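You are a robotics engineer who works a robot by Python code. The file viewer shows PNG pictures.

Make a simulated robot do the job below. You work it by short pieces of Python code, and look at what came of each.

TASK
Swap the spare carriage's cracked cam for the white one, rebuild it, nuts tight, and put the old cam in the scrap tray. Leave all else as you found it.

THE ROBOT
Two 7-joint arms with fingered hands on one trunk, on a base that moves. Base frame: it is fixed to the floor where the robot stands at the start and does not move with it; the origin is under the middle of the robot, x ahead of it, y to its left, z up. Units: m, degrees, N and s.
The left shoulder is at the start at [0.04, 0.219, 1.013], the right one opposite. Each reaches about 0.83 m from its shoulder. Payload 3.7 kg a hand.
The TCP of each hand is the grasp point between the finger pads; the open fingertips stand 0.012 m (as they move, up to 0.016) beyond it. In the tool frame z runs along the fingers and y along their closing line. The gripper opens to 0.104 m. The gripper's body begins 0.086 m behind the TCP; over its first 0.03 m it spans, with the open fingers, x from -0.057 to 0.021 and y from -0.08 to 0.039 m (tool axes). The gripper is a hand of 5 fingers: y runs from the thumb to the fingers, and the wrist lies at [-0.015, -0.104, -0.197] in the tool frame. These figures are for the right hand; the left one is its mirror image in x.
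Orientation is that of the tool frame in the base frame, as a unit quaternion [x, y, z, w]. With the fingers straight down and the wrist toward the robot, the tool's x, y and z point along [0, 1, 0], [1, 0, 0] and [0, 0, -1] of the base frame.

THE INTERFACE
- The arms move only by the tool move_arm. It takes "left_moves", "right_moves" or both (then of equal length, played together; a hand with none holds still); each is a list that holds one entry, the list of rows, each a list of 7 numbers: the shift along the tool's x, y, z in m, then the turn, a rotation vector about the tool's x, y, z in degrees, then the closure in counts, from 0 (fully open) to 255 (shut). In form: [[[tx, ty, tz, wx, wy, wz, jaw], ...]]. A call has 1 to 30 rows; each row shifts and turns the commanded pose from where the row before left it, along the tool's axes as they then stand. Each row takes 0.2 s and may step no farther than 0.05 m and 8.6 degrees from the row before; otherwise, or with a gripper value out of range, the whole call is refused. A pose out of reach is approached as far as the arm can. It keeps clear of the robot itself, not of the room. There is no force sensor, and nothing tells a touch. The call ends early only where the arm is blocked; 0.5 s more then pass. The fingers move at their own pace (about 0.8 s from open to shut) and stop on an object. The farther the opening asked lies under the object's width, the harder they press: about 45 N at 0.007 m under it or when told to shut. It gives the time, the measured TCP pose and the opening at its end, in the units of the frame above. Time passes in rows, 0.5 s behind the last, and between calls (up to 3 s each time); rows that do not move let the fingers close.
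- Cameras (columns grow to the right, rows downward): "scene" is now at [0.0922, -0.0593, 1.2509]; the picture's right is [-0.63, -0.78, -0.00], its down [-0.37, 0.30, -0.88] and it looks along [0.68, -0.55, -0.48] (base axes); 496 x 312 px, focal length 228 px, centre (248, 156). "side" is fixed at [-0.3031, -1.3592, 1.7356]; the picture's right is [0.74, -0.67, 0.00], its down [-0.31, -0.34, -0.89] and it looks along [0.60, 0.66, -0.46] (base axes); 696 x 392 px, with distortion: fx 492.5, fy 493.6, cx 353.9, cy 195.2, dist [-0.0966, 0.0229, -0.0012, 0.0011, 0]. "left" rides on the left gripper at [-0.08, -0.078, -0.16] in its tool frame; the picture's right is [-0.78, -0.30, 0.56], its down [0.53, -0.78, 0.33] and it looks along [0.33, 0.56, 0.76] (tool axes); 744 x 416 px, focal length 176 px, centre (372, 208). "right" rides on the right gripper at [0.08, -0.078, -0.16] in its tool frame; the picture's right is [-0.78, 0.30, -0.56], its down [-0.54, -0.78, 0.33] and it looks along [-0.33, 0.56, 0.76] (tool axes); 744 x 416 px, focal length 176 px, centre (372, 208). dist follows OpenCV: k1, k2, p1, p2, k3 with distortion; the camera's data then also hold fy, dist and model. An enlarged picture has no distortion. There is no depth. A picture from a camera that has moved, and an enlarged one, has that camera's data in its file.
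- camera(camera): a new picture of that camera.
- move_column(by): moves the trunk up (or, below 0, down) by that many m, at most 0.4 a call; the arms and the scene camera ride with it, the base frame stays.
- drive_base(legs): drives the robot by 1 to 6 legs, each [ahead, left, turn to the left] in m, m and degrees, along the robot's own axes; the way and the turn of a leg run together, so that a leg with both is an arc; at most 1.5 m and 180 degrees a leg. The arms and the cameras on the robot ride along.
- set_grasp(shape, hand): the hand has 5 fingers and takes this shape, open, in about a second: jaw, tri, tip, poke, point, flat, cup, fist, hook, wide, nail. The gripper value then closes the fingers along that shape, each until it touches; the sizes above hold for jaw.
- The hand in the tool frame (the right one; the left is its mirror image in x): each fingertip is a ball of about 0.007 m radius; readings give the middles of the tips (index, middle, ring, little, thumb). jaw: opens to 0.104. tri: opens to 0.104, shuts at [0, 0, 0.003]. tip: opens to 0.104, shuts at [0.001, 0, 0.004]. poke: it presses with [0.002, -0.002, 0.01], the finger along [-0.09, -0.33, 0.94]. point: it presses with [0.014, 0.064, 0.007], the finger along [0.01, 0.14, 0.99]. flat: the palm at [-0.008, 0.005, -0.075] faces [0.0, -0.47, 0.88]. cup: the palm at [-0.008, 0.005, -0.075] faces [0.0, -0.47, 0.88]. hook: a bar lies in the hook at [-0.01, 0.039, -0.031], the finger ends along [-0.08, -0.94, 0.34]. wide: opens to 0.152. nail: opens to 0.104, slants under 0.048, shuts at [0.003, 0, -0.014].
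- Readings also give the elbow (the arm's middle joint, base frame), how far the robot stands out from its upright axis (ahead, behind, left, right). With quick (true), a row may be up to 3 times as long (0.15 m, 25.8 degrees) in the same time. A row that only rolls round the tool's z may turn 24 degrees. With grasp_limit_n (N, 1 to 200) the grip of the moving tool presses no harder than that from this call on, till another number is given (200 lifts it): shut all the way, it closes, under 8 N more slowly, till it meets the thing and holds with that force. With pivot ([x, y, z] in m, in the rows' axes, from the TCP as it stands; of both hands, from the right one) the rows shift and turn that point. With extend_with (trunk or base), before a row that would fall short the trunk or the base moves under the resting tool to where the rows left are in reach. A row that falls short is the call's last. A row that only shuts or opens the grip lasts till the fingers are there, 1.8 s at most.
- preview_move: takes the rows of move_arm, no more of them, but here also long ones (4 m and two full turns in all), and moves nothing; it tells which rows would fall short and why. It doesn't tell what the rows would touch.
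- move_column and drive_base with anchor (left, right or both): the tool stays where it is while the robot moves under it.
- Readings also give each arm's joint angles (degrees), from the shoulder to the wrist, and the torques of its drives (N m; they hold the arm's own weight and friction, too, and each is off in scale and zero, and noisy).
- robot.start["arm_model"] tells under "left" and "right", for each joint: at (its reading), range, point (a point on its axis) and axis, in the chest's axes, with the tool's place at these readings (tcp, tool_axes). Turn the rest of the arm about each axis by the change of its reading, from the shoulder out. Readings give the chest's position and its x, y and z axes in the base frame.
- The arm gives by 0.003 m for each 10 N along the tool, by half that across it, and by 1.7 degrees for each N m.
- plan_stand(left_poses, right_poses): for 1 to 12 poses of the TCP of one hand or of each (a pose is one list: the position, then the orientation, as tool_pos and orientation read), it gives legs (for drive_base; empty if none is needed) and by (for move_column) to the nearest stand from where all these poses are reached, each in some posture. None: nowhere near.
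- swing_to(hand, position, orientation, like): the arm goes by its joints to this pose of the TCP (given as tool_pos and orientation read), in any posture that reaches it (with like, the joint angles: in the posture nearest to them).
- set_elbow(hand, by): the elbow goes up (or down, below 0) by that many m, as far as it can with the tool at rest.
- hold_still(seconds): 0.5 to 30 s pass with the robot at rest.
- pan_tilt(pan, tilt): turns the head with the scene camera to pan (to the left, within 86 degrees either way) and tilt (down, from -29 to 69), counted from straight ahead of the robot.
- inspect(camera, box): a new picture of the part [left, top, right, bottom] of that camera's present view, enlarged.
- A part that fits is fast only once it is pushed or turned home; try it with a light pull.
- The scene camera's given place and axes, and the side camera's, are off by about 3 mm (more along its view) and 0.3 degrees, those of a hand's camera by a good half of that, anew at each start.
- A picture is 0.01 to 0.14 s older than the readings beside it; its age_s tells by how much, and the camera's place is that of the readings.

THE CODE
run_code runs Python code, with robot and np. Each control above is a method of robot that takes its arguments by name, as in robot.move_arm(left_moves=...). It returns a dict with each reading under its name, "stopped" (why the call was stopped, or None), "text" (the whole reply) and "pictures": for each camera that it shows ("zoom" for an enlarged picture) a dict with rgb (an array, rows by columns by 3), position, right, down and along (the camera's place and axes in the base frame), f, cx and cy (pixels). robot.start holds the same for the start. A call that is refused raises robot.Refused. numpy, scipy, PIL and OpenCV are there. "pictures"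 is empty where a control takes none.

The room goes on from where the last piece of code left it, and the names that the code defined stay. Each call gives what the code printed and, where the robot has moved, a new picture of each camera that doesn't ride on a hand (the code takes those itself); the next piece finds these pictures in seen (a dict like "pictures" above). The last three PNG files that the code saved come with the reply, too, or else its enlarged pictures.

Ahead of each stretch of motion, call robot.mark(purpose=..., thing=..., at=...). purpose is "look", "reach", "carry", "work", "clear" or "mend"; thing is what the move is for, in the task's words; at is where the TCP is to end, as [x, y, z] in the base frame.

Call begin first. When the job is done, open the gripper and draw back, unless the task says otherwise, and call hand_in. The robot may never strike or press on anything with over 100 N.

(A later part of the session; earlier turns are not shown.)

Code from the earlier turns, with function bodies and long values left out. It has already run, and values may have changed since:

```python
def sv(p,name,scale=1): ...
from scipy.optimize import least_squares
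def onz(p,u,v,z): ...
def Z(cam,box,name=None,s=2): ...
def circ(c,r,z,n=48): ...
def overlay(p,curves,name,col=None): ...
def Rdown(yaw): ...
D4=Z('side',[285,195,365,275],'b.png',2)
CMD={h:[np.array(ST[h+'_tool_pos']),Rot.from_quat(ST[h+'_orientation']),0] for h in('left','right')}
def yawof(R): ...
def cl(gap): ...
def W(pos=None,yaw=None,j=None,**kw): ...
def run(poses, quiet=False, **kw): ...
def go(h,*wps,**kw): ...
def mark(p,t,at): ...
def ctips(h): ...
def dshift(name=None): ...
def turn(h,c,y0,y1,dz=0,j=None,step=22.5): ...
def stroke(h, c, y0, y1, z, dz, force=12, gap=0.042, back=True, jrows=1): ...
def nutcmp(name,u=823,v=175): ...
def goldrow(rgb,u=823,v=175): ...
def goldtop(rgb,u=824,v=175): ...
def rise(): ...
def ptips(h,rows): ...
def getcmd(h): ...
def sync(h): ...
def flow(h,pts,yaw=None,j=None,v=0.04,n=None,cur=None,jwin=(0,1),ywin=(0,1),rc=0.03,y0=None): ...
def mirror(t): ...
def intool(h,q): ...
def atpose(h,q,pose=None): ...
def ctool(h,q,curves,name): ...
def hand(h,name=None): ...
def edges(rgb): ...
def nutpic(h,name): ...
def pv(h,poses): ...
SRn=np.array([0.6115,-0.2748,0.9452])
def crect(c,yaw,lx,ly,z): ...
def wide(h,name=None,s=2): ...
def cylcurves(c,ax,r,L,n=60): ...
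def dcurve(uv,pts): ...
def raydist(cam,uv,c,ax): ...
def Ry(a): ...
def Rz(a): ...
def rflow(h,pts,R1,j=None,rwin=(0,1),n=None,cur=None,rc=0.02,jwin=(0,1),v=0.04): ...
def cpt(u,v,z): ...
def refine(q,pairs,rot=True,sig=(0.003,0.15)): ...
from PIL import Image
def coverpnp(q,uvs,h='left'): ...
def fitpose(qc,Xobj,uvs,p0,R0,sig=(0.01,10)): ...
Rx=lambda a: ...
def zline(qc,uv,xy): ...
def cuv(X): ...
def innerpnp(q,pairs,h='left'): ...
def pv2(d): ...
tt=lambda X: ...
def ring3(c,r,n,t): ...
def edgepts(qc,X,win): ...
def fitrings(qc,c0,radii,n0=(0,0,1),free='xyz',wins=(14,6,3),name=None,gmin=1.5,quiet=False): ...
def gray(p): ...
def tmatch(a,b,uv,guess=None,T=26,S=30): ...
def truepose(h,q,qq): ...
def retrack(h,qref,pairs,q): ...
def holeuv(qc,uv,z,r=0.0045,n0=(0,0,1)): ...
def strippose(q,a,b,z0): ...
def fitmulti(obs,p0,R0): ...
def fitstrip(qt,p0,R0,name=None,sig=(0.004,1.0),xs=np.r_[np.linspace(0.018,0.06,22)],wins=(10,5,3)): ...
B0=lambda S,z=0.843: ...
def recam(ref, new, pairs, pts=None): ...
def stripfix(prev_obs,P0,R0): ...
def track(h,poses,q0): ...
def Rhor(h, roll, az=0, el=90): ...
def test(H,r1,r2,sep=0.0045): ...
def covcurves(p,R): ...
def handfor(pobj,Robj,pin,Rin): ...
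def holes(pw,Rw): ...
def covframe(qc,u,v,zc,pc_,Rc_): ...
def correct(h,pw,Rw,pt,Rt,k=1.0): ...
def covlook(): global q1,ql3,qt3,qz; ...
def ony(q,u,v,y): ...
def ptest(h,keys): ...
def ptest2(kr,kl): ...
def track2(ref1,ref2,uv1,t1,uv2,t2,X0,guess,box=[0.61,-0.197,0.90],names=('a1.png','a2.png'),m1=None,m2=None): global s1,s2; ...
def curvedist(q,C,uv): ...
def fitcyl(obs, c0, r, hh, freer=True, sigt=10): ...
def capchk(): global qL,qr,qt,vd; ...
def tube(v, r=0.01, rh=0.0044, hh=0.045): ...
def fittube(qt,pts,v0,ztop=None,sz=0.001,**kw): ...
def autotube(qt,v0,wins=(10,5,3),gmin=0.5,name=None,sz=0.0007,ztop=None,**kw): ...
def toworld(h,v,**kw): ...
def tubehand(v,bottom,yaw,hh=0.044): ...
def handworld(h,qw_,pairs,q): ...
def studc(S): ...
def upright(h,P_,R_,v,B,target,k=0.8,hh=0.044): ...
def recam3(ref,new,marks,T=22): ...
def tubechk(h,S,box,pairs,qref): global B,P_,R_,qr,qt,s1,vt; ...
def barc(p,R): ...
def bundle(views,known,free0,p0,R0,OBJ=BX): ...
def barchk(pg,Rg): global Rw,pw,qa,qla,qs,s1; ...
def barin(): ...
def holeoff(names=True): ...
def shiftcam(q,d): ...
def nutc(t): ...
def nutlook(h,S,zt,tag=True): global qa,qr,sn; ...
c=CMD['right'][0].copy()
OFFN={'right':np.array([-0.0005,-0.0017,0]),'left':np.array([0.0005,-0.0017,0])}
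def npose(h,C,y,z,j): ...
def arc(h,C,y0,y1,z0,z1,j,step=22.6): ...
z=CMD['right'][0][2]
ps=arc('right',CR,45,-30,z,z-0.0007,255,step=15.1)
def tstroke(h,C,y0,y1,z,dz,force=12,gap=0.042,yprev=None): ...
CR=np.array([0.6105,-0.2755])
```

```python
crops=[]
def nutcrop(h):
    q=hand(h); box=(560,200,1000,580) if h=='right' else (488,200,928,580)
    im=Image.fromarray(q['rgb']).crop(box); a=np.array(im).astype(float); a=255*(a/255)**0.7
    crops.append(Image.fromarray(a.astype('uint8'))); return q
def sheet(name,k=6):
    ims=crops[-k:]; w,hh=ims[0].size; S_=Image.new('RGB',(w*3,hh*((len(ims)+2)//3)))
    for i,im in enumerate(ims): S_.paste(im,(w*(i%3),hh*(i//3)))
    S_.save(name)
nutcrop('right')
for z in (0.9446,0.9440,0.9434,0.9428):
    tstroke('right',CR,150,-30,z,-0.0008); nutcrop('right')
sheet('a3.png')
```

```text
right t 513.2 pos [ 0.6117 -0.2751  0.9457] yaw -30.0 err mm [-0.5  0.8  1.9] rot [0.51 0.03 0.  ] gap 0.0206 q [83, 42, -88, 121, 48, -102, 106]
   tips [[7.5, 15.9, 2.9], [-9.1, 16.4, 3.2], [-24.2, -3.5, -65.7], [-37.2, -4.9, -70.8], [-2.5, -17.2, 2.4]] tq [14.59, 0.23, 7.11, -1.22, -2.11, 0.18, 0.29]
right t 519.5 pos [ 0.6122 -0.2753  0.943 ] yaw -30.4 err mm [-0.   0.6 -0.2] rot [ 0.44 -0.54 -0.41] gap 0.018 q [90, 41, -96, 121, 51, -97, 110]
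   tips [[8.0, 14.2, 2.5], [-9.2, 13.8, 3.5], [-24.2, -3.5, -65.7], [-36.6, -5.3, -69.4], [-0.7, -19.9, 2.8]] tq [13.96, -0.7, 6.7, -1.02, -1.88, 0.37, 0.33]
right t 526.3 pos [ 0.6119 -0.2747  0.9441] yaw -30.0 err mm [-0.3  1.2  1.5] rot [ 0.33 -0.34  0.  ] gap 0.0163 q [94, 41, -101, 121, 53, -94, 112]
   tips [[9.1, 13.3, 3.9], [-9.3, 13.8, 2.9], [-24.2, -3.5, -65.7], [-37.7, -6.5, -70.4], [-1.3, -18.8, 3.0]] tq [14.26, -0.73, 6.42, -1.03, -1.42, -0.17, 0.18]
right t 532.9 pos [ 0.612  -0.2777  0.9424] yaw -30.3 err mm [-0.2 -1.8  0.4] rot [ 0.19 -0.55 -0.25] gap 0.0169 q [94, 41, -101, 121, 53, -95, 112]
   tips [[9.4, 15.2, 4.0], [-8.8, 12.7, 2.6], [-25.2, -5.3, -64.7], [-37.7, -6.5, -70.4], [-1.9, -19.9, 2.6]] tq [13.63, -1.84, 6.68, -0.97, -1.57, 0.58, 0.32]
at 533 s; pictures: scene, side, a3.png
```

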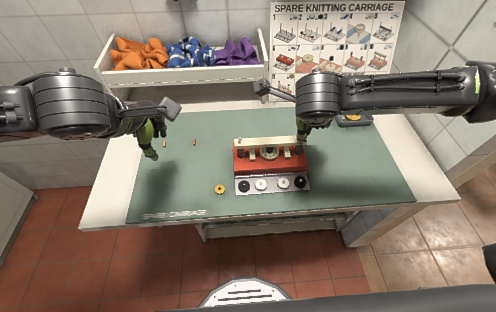

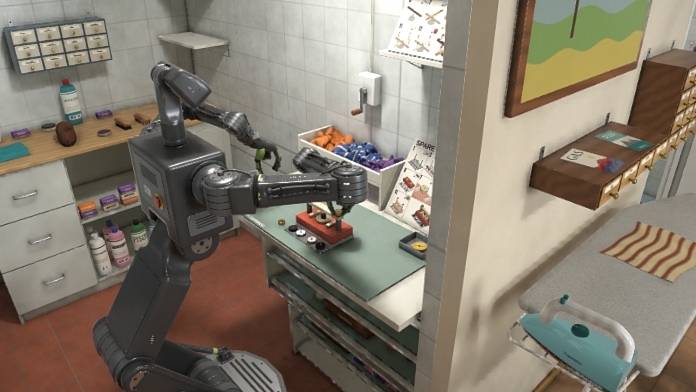

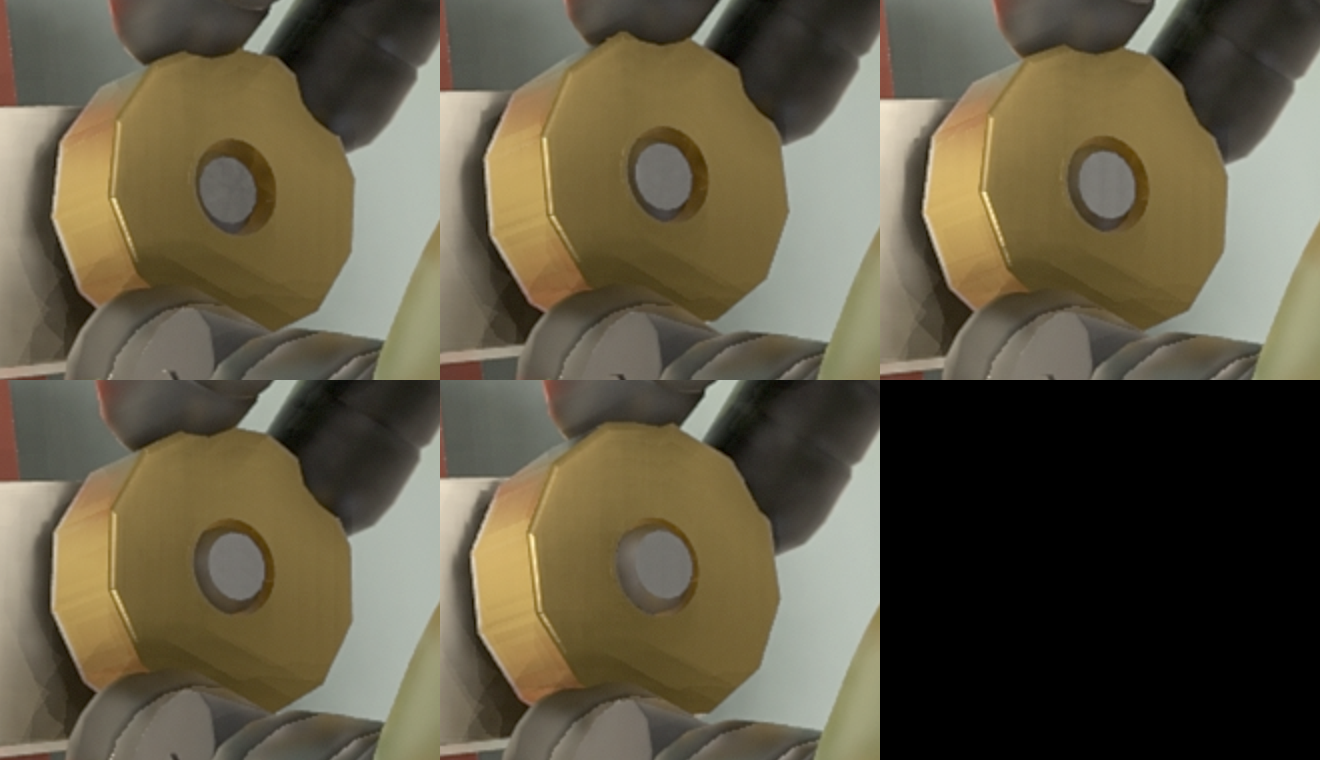

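```python
tstroke('right',CR,150,-30,0.9422,-0.0007); nutcrop('right')
sheet('a3.png',3)
d=Z('side',[285,195,365,275]); sv(d,'a1.png'); sv(D4,'a2.png')
```

```text
right t 539.7 pos [ 0.6119 -0.2763  0.9413] yaw -30.0 err mm [-0.3 -0.4 -0.2] rot [ 0.53 -0.23  0.  ] gap 0.0184 q [92, 41, -100, 121, 52, -95, 111]
   tips [[9.2, 14.2, 3.5], [-9.0, 13.7, 4.0], [-24.8, -3.7, -65.0], [-36.9, -6.4, -72.1], [-1.9, -18.6, 2.9]] tq [14.95, -1.55, 7.17, -0.72, -1.62, 0.6, 0.25]
at 540 s; pictures: scene, side, a3.png, a1.png, a2.png
```

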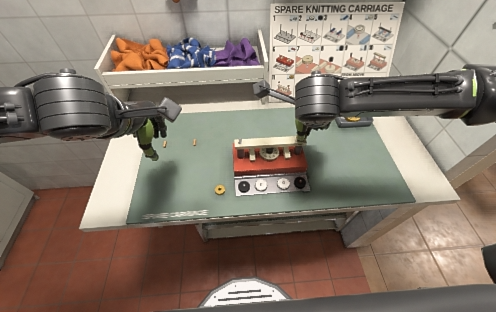

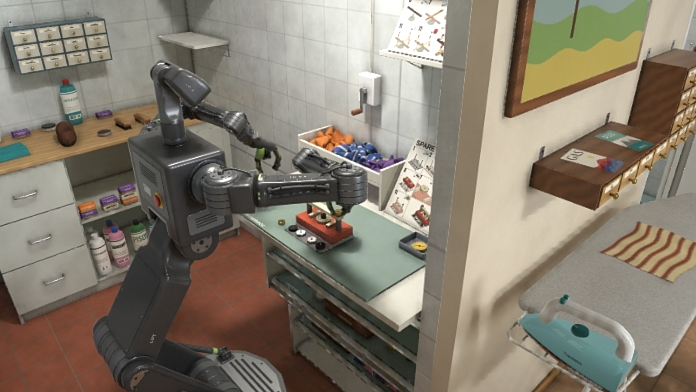

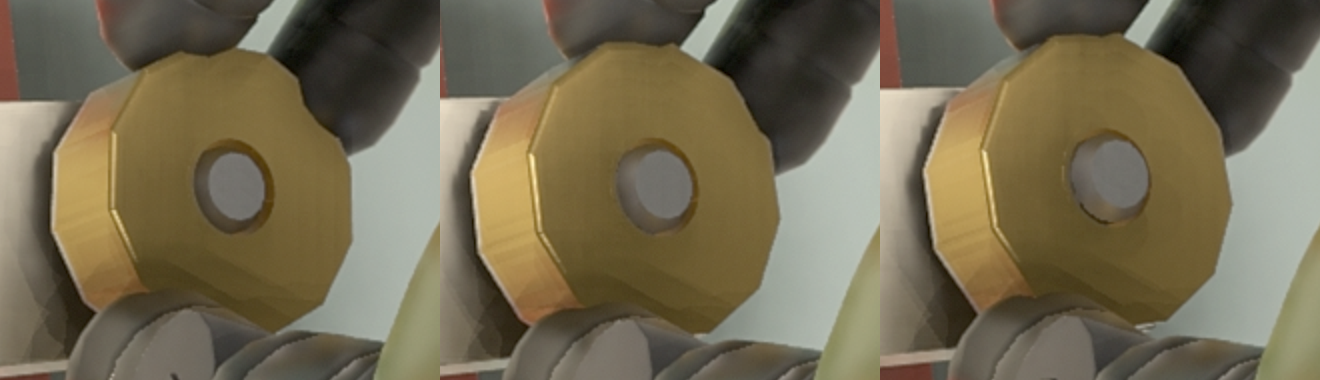

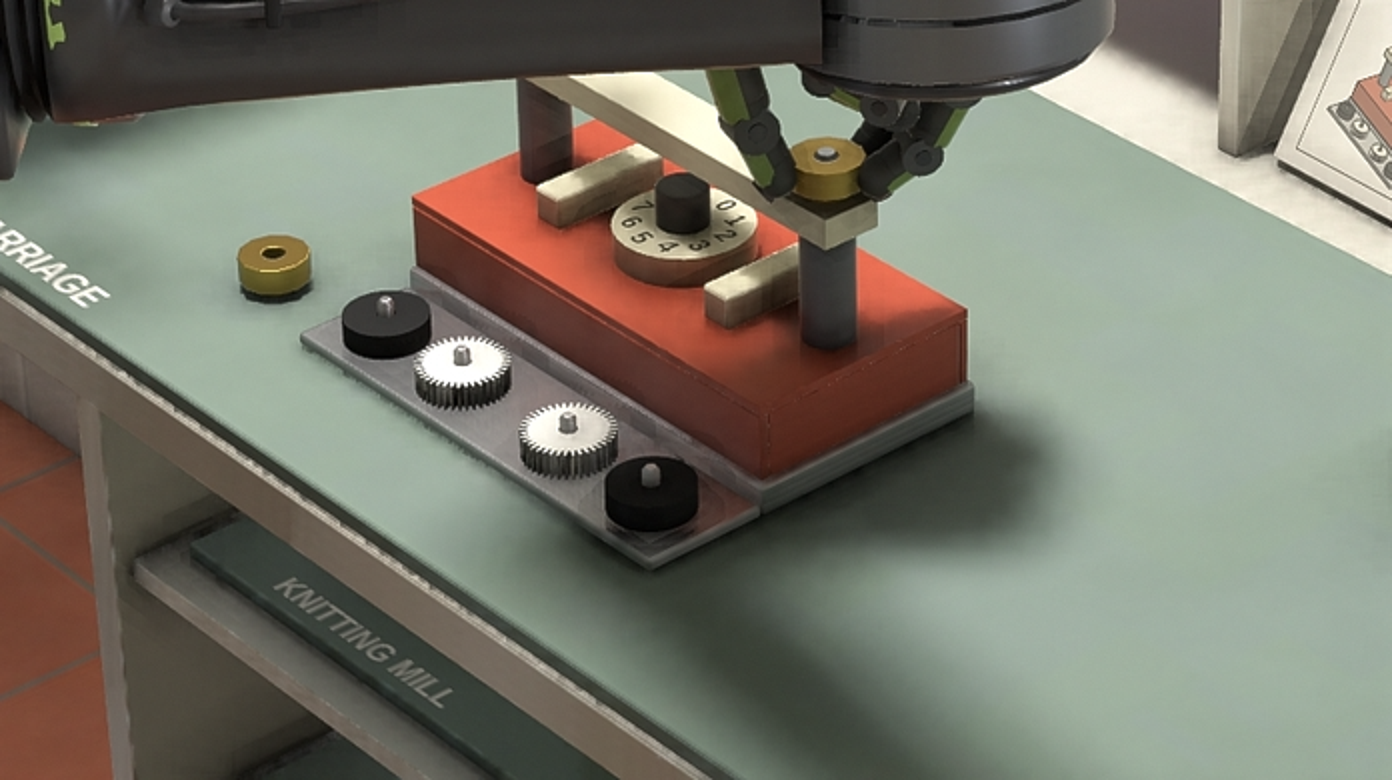

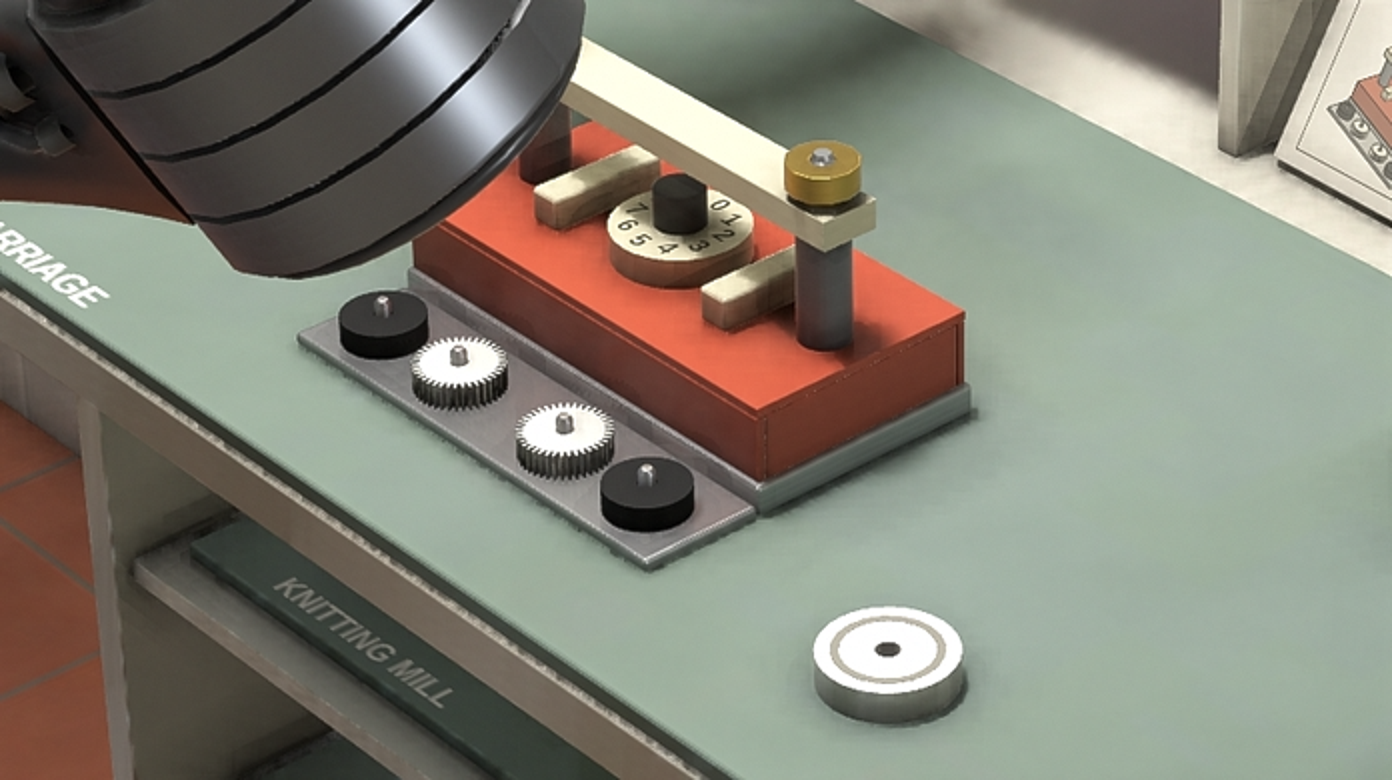

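```python
tstroke('right',CR,150,-30,0.9416,-0.0006); nutcrop('right')
sheet('a3.png',3)
def cmpside(name):
    d=Z('side',[285,195,365,275]); box=(760,110,900,270)
    S_=Image.new('RGB',(1400,800)); S_.paste(Image.fromarray(d['rgb']).crop(box).resize((700,800),Image.BICUBIC),(0,0)); S_.paste(Image.fromarray(D4['rgb']).crop((756,111,896,271)).resize((700,800),Image.BICUBIC),(700,0)); S_.save(name); return d
d=cmpside('a1.png')
```

```text
right t 546.7 pos [ 0.613  -0.2758  0.9408] yaw -30.0 err mm [ 0.8  0.1 -0.2] rot [ 0.39 -0.44  0.  ] gap 0.0179 q [92, 41, -100, 121, 52, -95, 111]
   tips [[9.1, 13.7, 2.7], [-10.5, 13.1, 4.4], [-25.2, -4.8, -65.0], [-36.7, -5.6, -70.1], [-1.4, -19.6, 2.9]] tq [14.11, -0.64, 6.79, -1.16, -1.73, 0.18, 0.27]
at 547 s; pictures: scene, side, a3.png, a1.png
```

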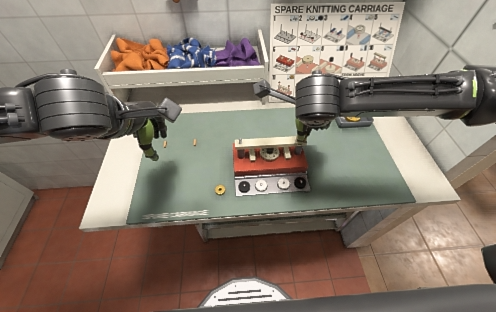

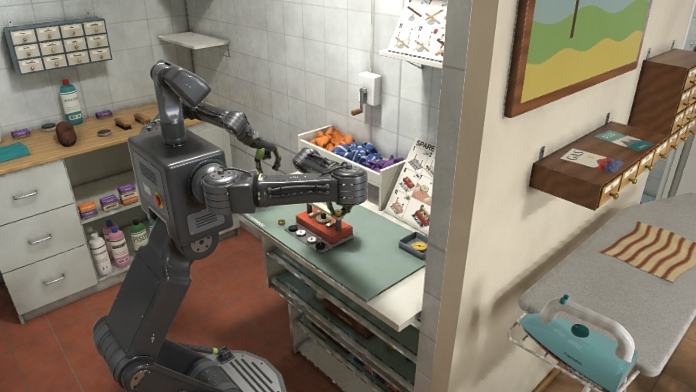

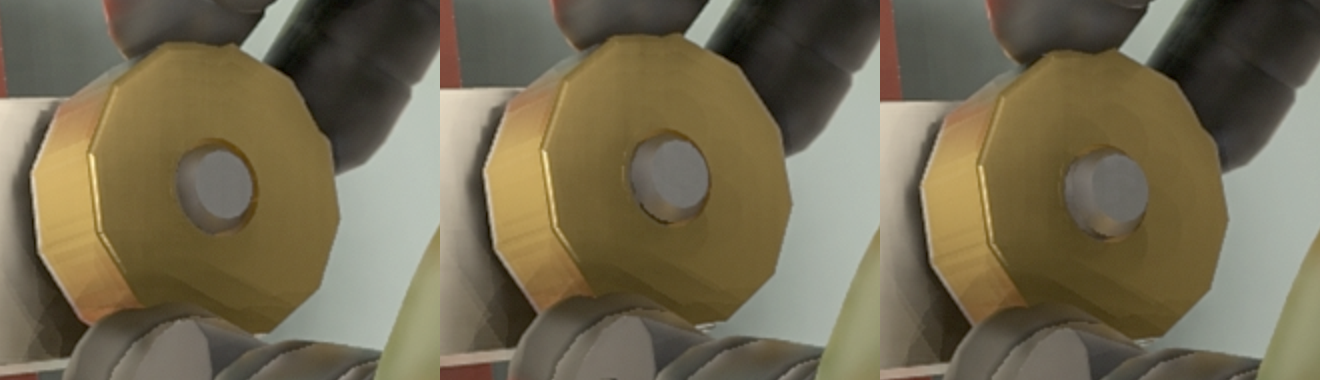

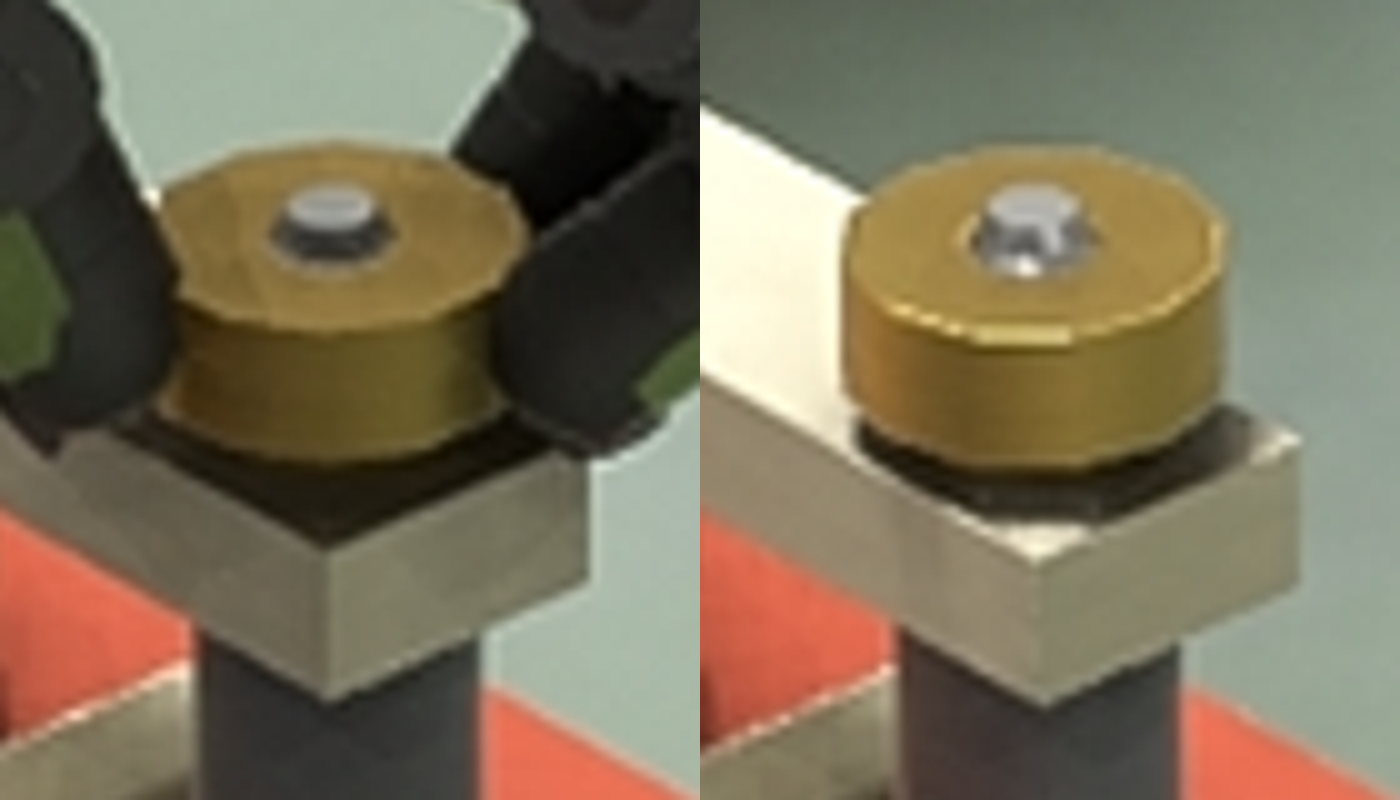

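```python
def polyf(c,ph,r=0.0131):
    a=np.radians(ph+30*np.arange(13)); V=np.stack([c[0]+r*np.cos(a),c[1]+r*np.sin(a),np.full(13,c[2])],1)
    return np.concatenate([V[i]+(V[i+1]-V[i])*np.linspace(0.08,0.92,8)[:,None] for i in range(12)])
def nutphase(h,q=None,z=-0.001,name=None):
    q=q or hand(h); qt=intool(h,q)
    v0=fitrings(qt,np.array([0,-0.002,z]),[0.0128],free='xy',wins=(25,12,6),gmin=0.8,quiet=True)
    e,nr,w=edgepts(qt,circ(v0,0.0128,z)[:-1] if False else ring3(v0[:3],0.0128,np.array([0,0,1.]),np.linspace(0,2*np.pi,240,endpoint=False)),7)
    P=np.array([onz(qt,u,v,z) for u,v in e[w>1.0]])
    best=None
    for ph in range(0,30,5):
        def f(u):
            d=P[:,:2]-u[:2]*1e-3; a=np.degrees(np.arctan2(d[:,1],d[:,0])); b=(a-u[2])%30-15
            return (np.linalg.norm(d,axis=1)*np.cos(np.radians(b))*1e3-u[3])/0.06
        s=least_squares(f,[v0[0]*1e3,v0[1]*1e3,ph,12.5],loss='cauchy')
        if best is None or s.cost<best.cost: best=s
    u=best.x; ph=u[2]%30; yw=yawof(CMD[h][1])
    print('in hand: centre',u[:2].round(1),'phase %.1f'%ph,'r %.2f'%u[3],'inl',int((np.abs(best.fun)<2).sum()),'/',len(P),' hand yaw %.0f'%yw,' world phase %.1f'%((yw-ph)%30))
    if name: overlay(qt,[polyf([u[0]*1e-3,u[1]*1e-3,z],ph,u[3]*1e-3/np.cos(np.radians(15)))],name)
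    return ph
nutphase('right',name='a1.png')
h='right'; p=CMD[h]; z=0.9412
ps=[[p[0],p[1],cl(0.042)]]+arc(h,CR,-30,150,p[0][2],z,cl(0.042)); ps+=[[ps[-1][0],ps[-1][1],255]]+arc(h,CR,150,37.5,z,z-0.0003,255)
run({h:ps},grasp_limit_n=14)
nutphase('right',name='a2.png'); d=cmpside('a3.png')
```

```text
in hand: centre [-1.6 -1.8] phase 12.8 r 12.89 inl 94 / 167  hand yaw -30  world phase 17.2
right t 552.4 pos [ 0.6136 -0.2729  0.9394] yaw 37.1 err mm [ 2.1  1.2 -1.5] rot [ 0.15 -0.2  -0.37] gap 0.0161 q [93, 58, -102, 118, 69, -48, 31]
   tips [[8.9, 13.2, 5.1], [-9.3, 12.6, 2.4], [-25.9, -5.8, -64.2], [-36.0, -6.8, -69.0], [-0.5, -19.8, 3.2]] tq [12.86, -0.94, 7.31, -0.17, -0.68, 1.2, 0.13]
in hand: centre [-2.1 -1.1] phase 18.8 r 12.88 inl 92 / 185  hand yaw 37  world phase 18.7
at 552 s; pictures: scene, side, a1.png, a2.png, a3.png
```

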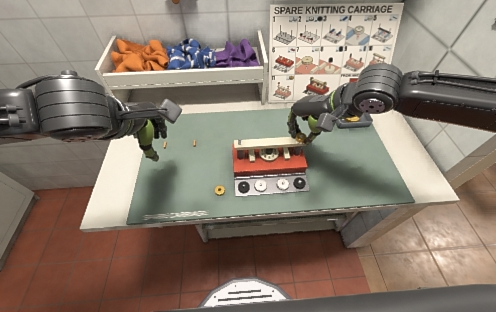

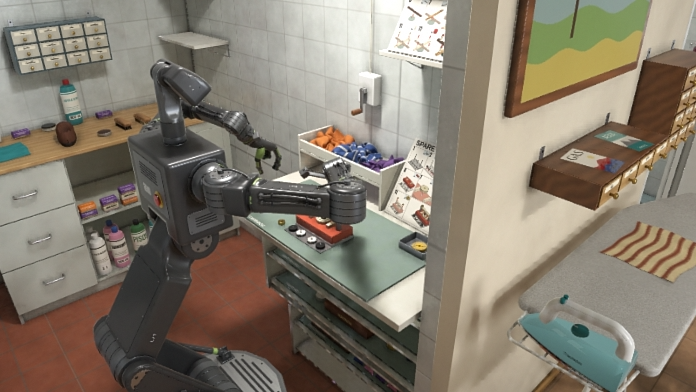

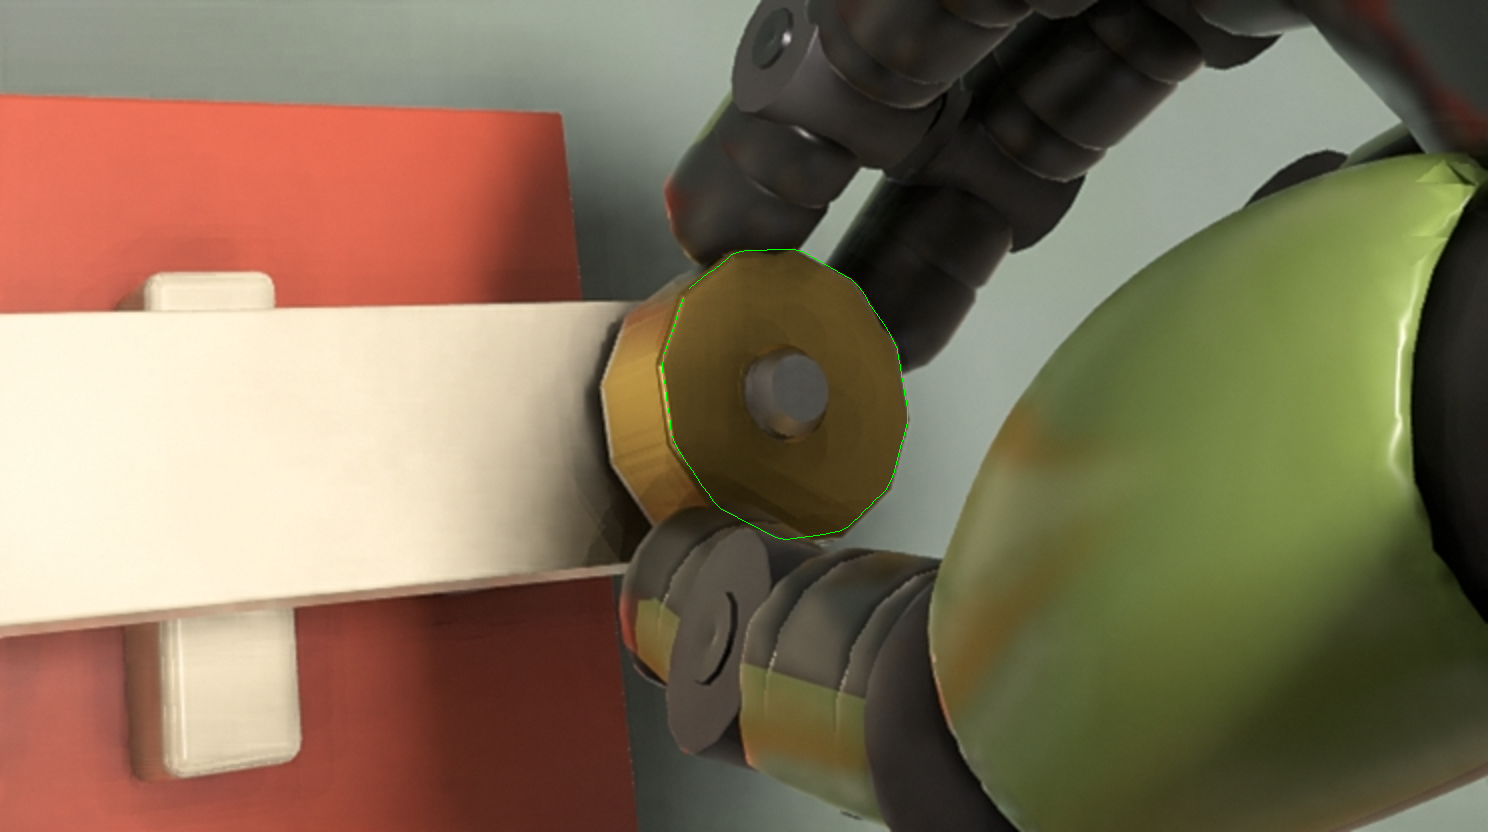

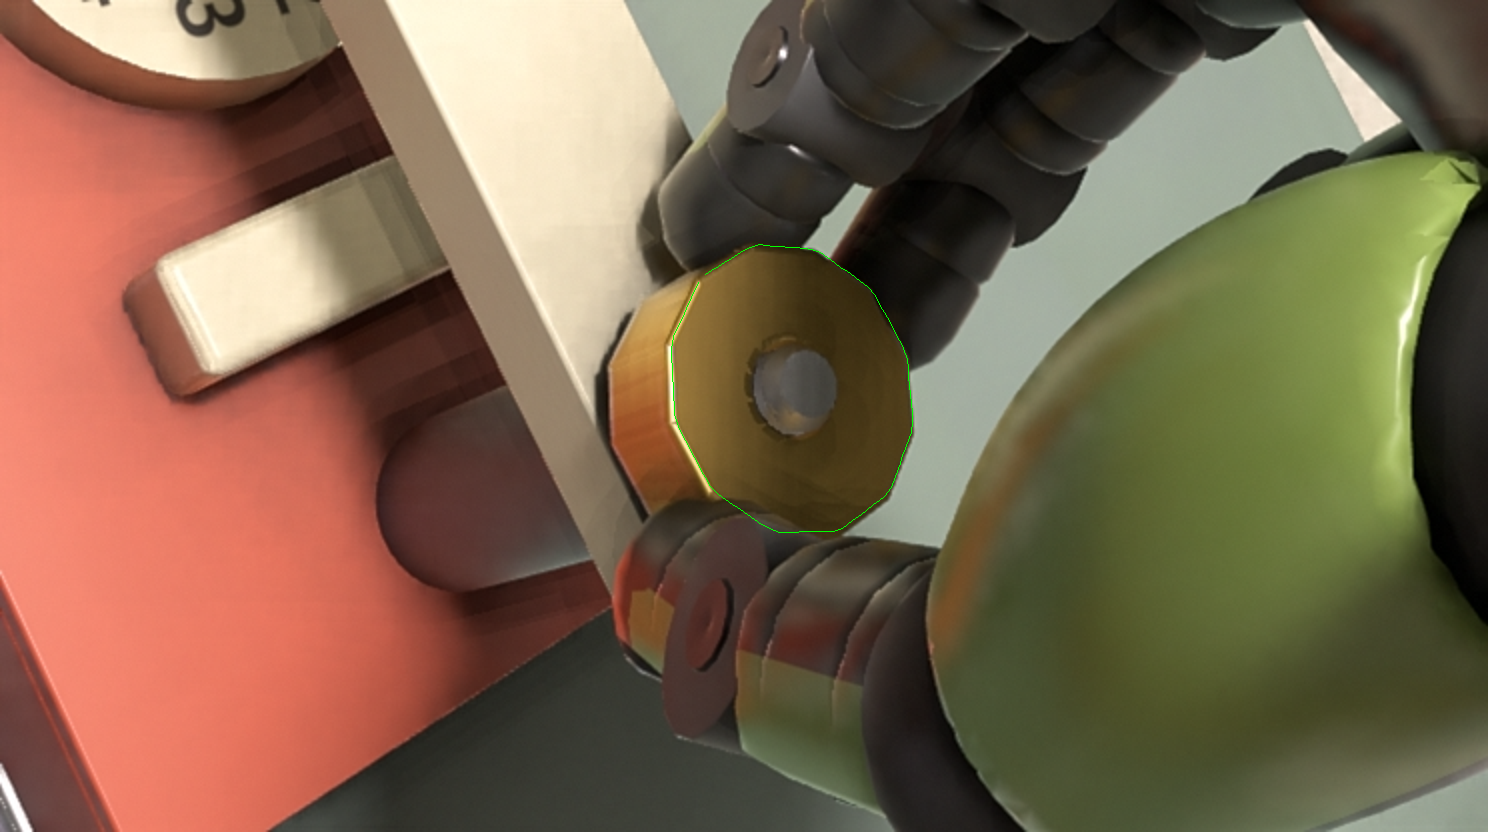

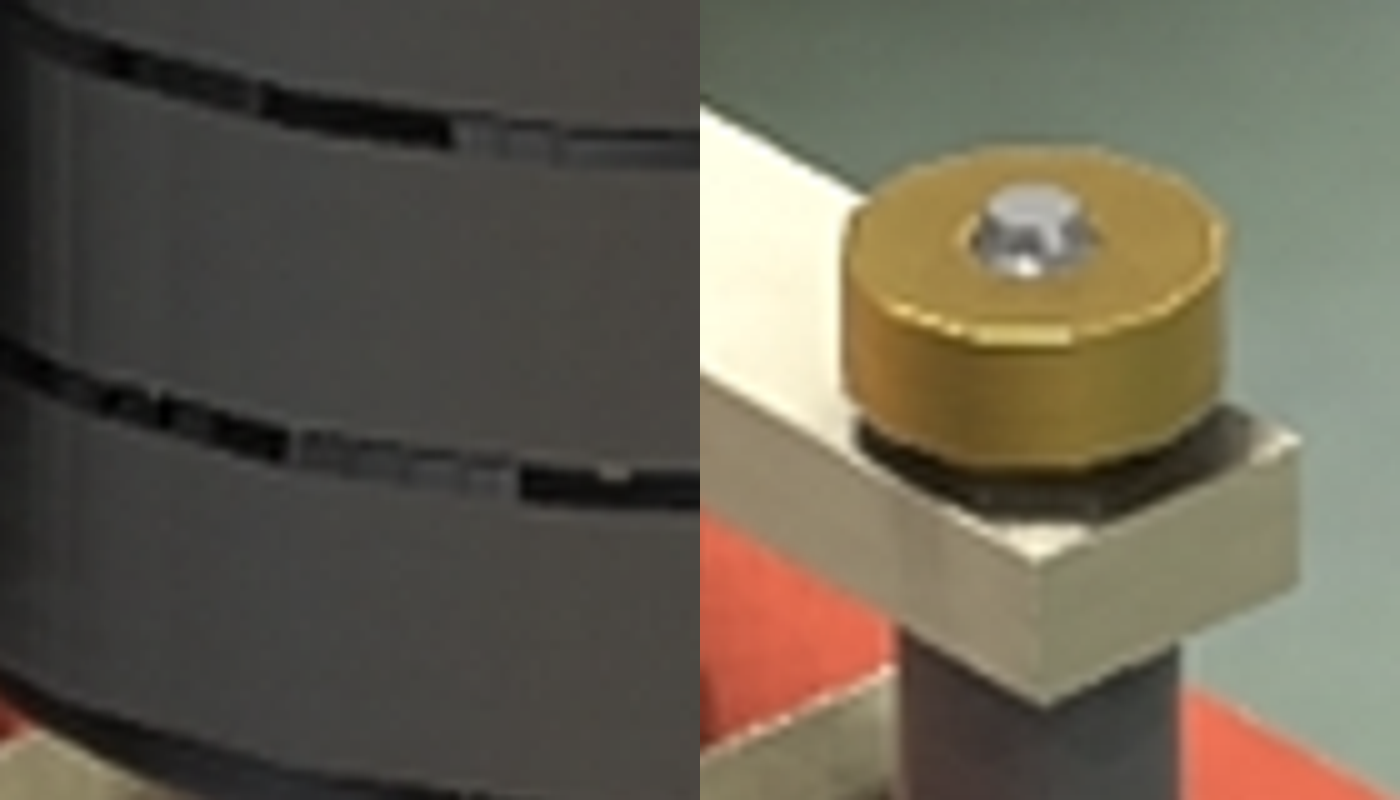

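```python
z=CMD['right'][0][2]
run({'right':arc('right',CR,37.5,20.5,z,z,255,step=9)})
nutphase('right',name='a2.png')
```

```text
right t 553.4 pos [ 0.6141 -0.2733  0.9396] yaw 20.2 err mm [ 2.2  1.1 -1.3] rot [ 0.19 -0.13 -0.3 ] gap 0.0148 q [91, 56, -100, 122, 56, -58, 56]
   tips [[8.9, 13.2, 5.1], [-9.3, 12.6, 2.4], [-25.2, -4.5, -65.0], [-37.6, -5.9, -71.4], [-2.2, -19.6, 2.9]] tq [12.26, -0.26, 7.34, -0.48, -1.06, 0.86, 0.05]
in hand: centre [-2.2 -1.5] phase 18.0 r 12.86 inl 93 / 189  hand yaw 21  world phase 2.5
at 553 s; pictures: scene, side, a2.png
```

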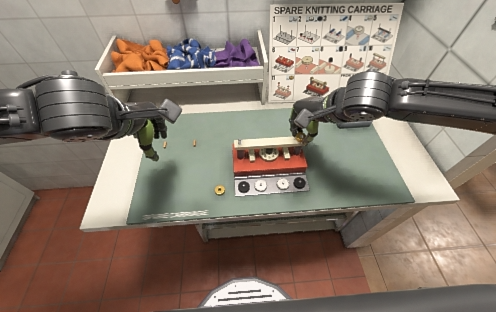

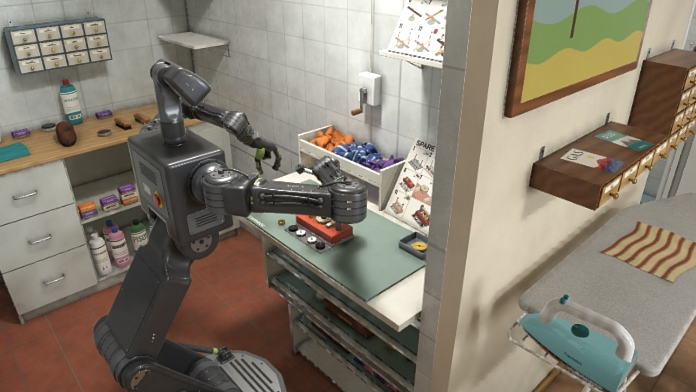

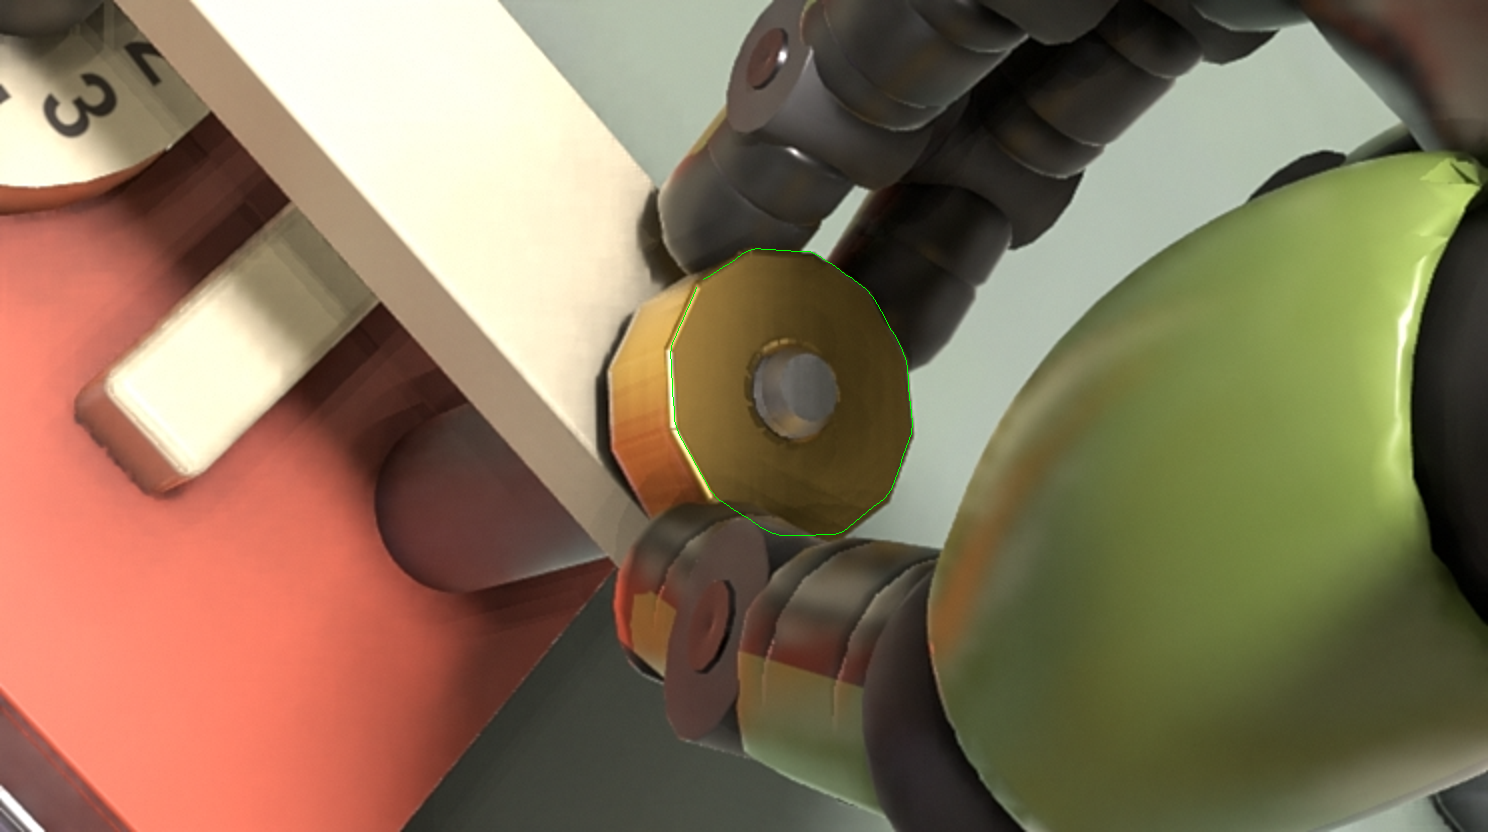

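```python
z=CMD['right'][0][2]
run({'right':arc('right',CR,20.5,-4.5,z,z+0.0004,255,step=13)})
ph=nutphase('right',name='a1.png')
if abs(ph-18)<5:
    run({'right':arc('right',CR,-4.5,-30,z+0.0004,z+0.0004,255,step=13)})
    nutphase('right',name='a2.png')
d=cmpside('a3.png')
```

```text
right t 554.2 pos [ 0.6139 -0.2732  0.9394] yaw -4.5 err mm [ 1.7  1.9 -1.9] rot [ 0.49 -0.02  0.04] gap 0.0149 q [91, 50, -99, 124, 48, -77, 86]
   tips [[8.2, 12.2, 3.6], [-9.0, 12.7, 3.9], [-25.2, -4.5, -65.0], [-37.6, -5.9, -71.4], [-2.2, -19.6, 2.9]] tq [14.54, -1.36, 7.54, -1.0, -1.96, 0.77, 0.29]
in hand: centre [-2.4 -1.6] phase 17.7 r 12.88 inl 104 / 193  hand yaw -5  world phase 7.8
right t 555.0 pos [ 0.6126 -0.2744  0.9401] yaw -29.8 err mm [ 0.4  1.5 -1.2] rot [ 0.17 -0.3   0.16] gap 0.0149 q [89, 41, -96, 120, 50, -97, 110]
   tips [[8.5, 12.9, 4.1], [-9.0, 12.7, 3.9], [-25.2, -4.5, -65.0], [-37.6, -5.9, -71.4], [-1.3, -19.5, 4.0]] tq [14.66, -0.7, 7.48, -0.85, -1.81, 0.09, 0.3]
in hand: centre [-2.4 -1.5] phase 17.6 r 12.87 inl 88 / 188  hand yaw -30  world phase 12.4
at 555 s; pictures: scene, side, a1.png, a2.png, a3.png
```

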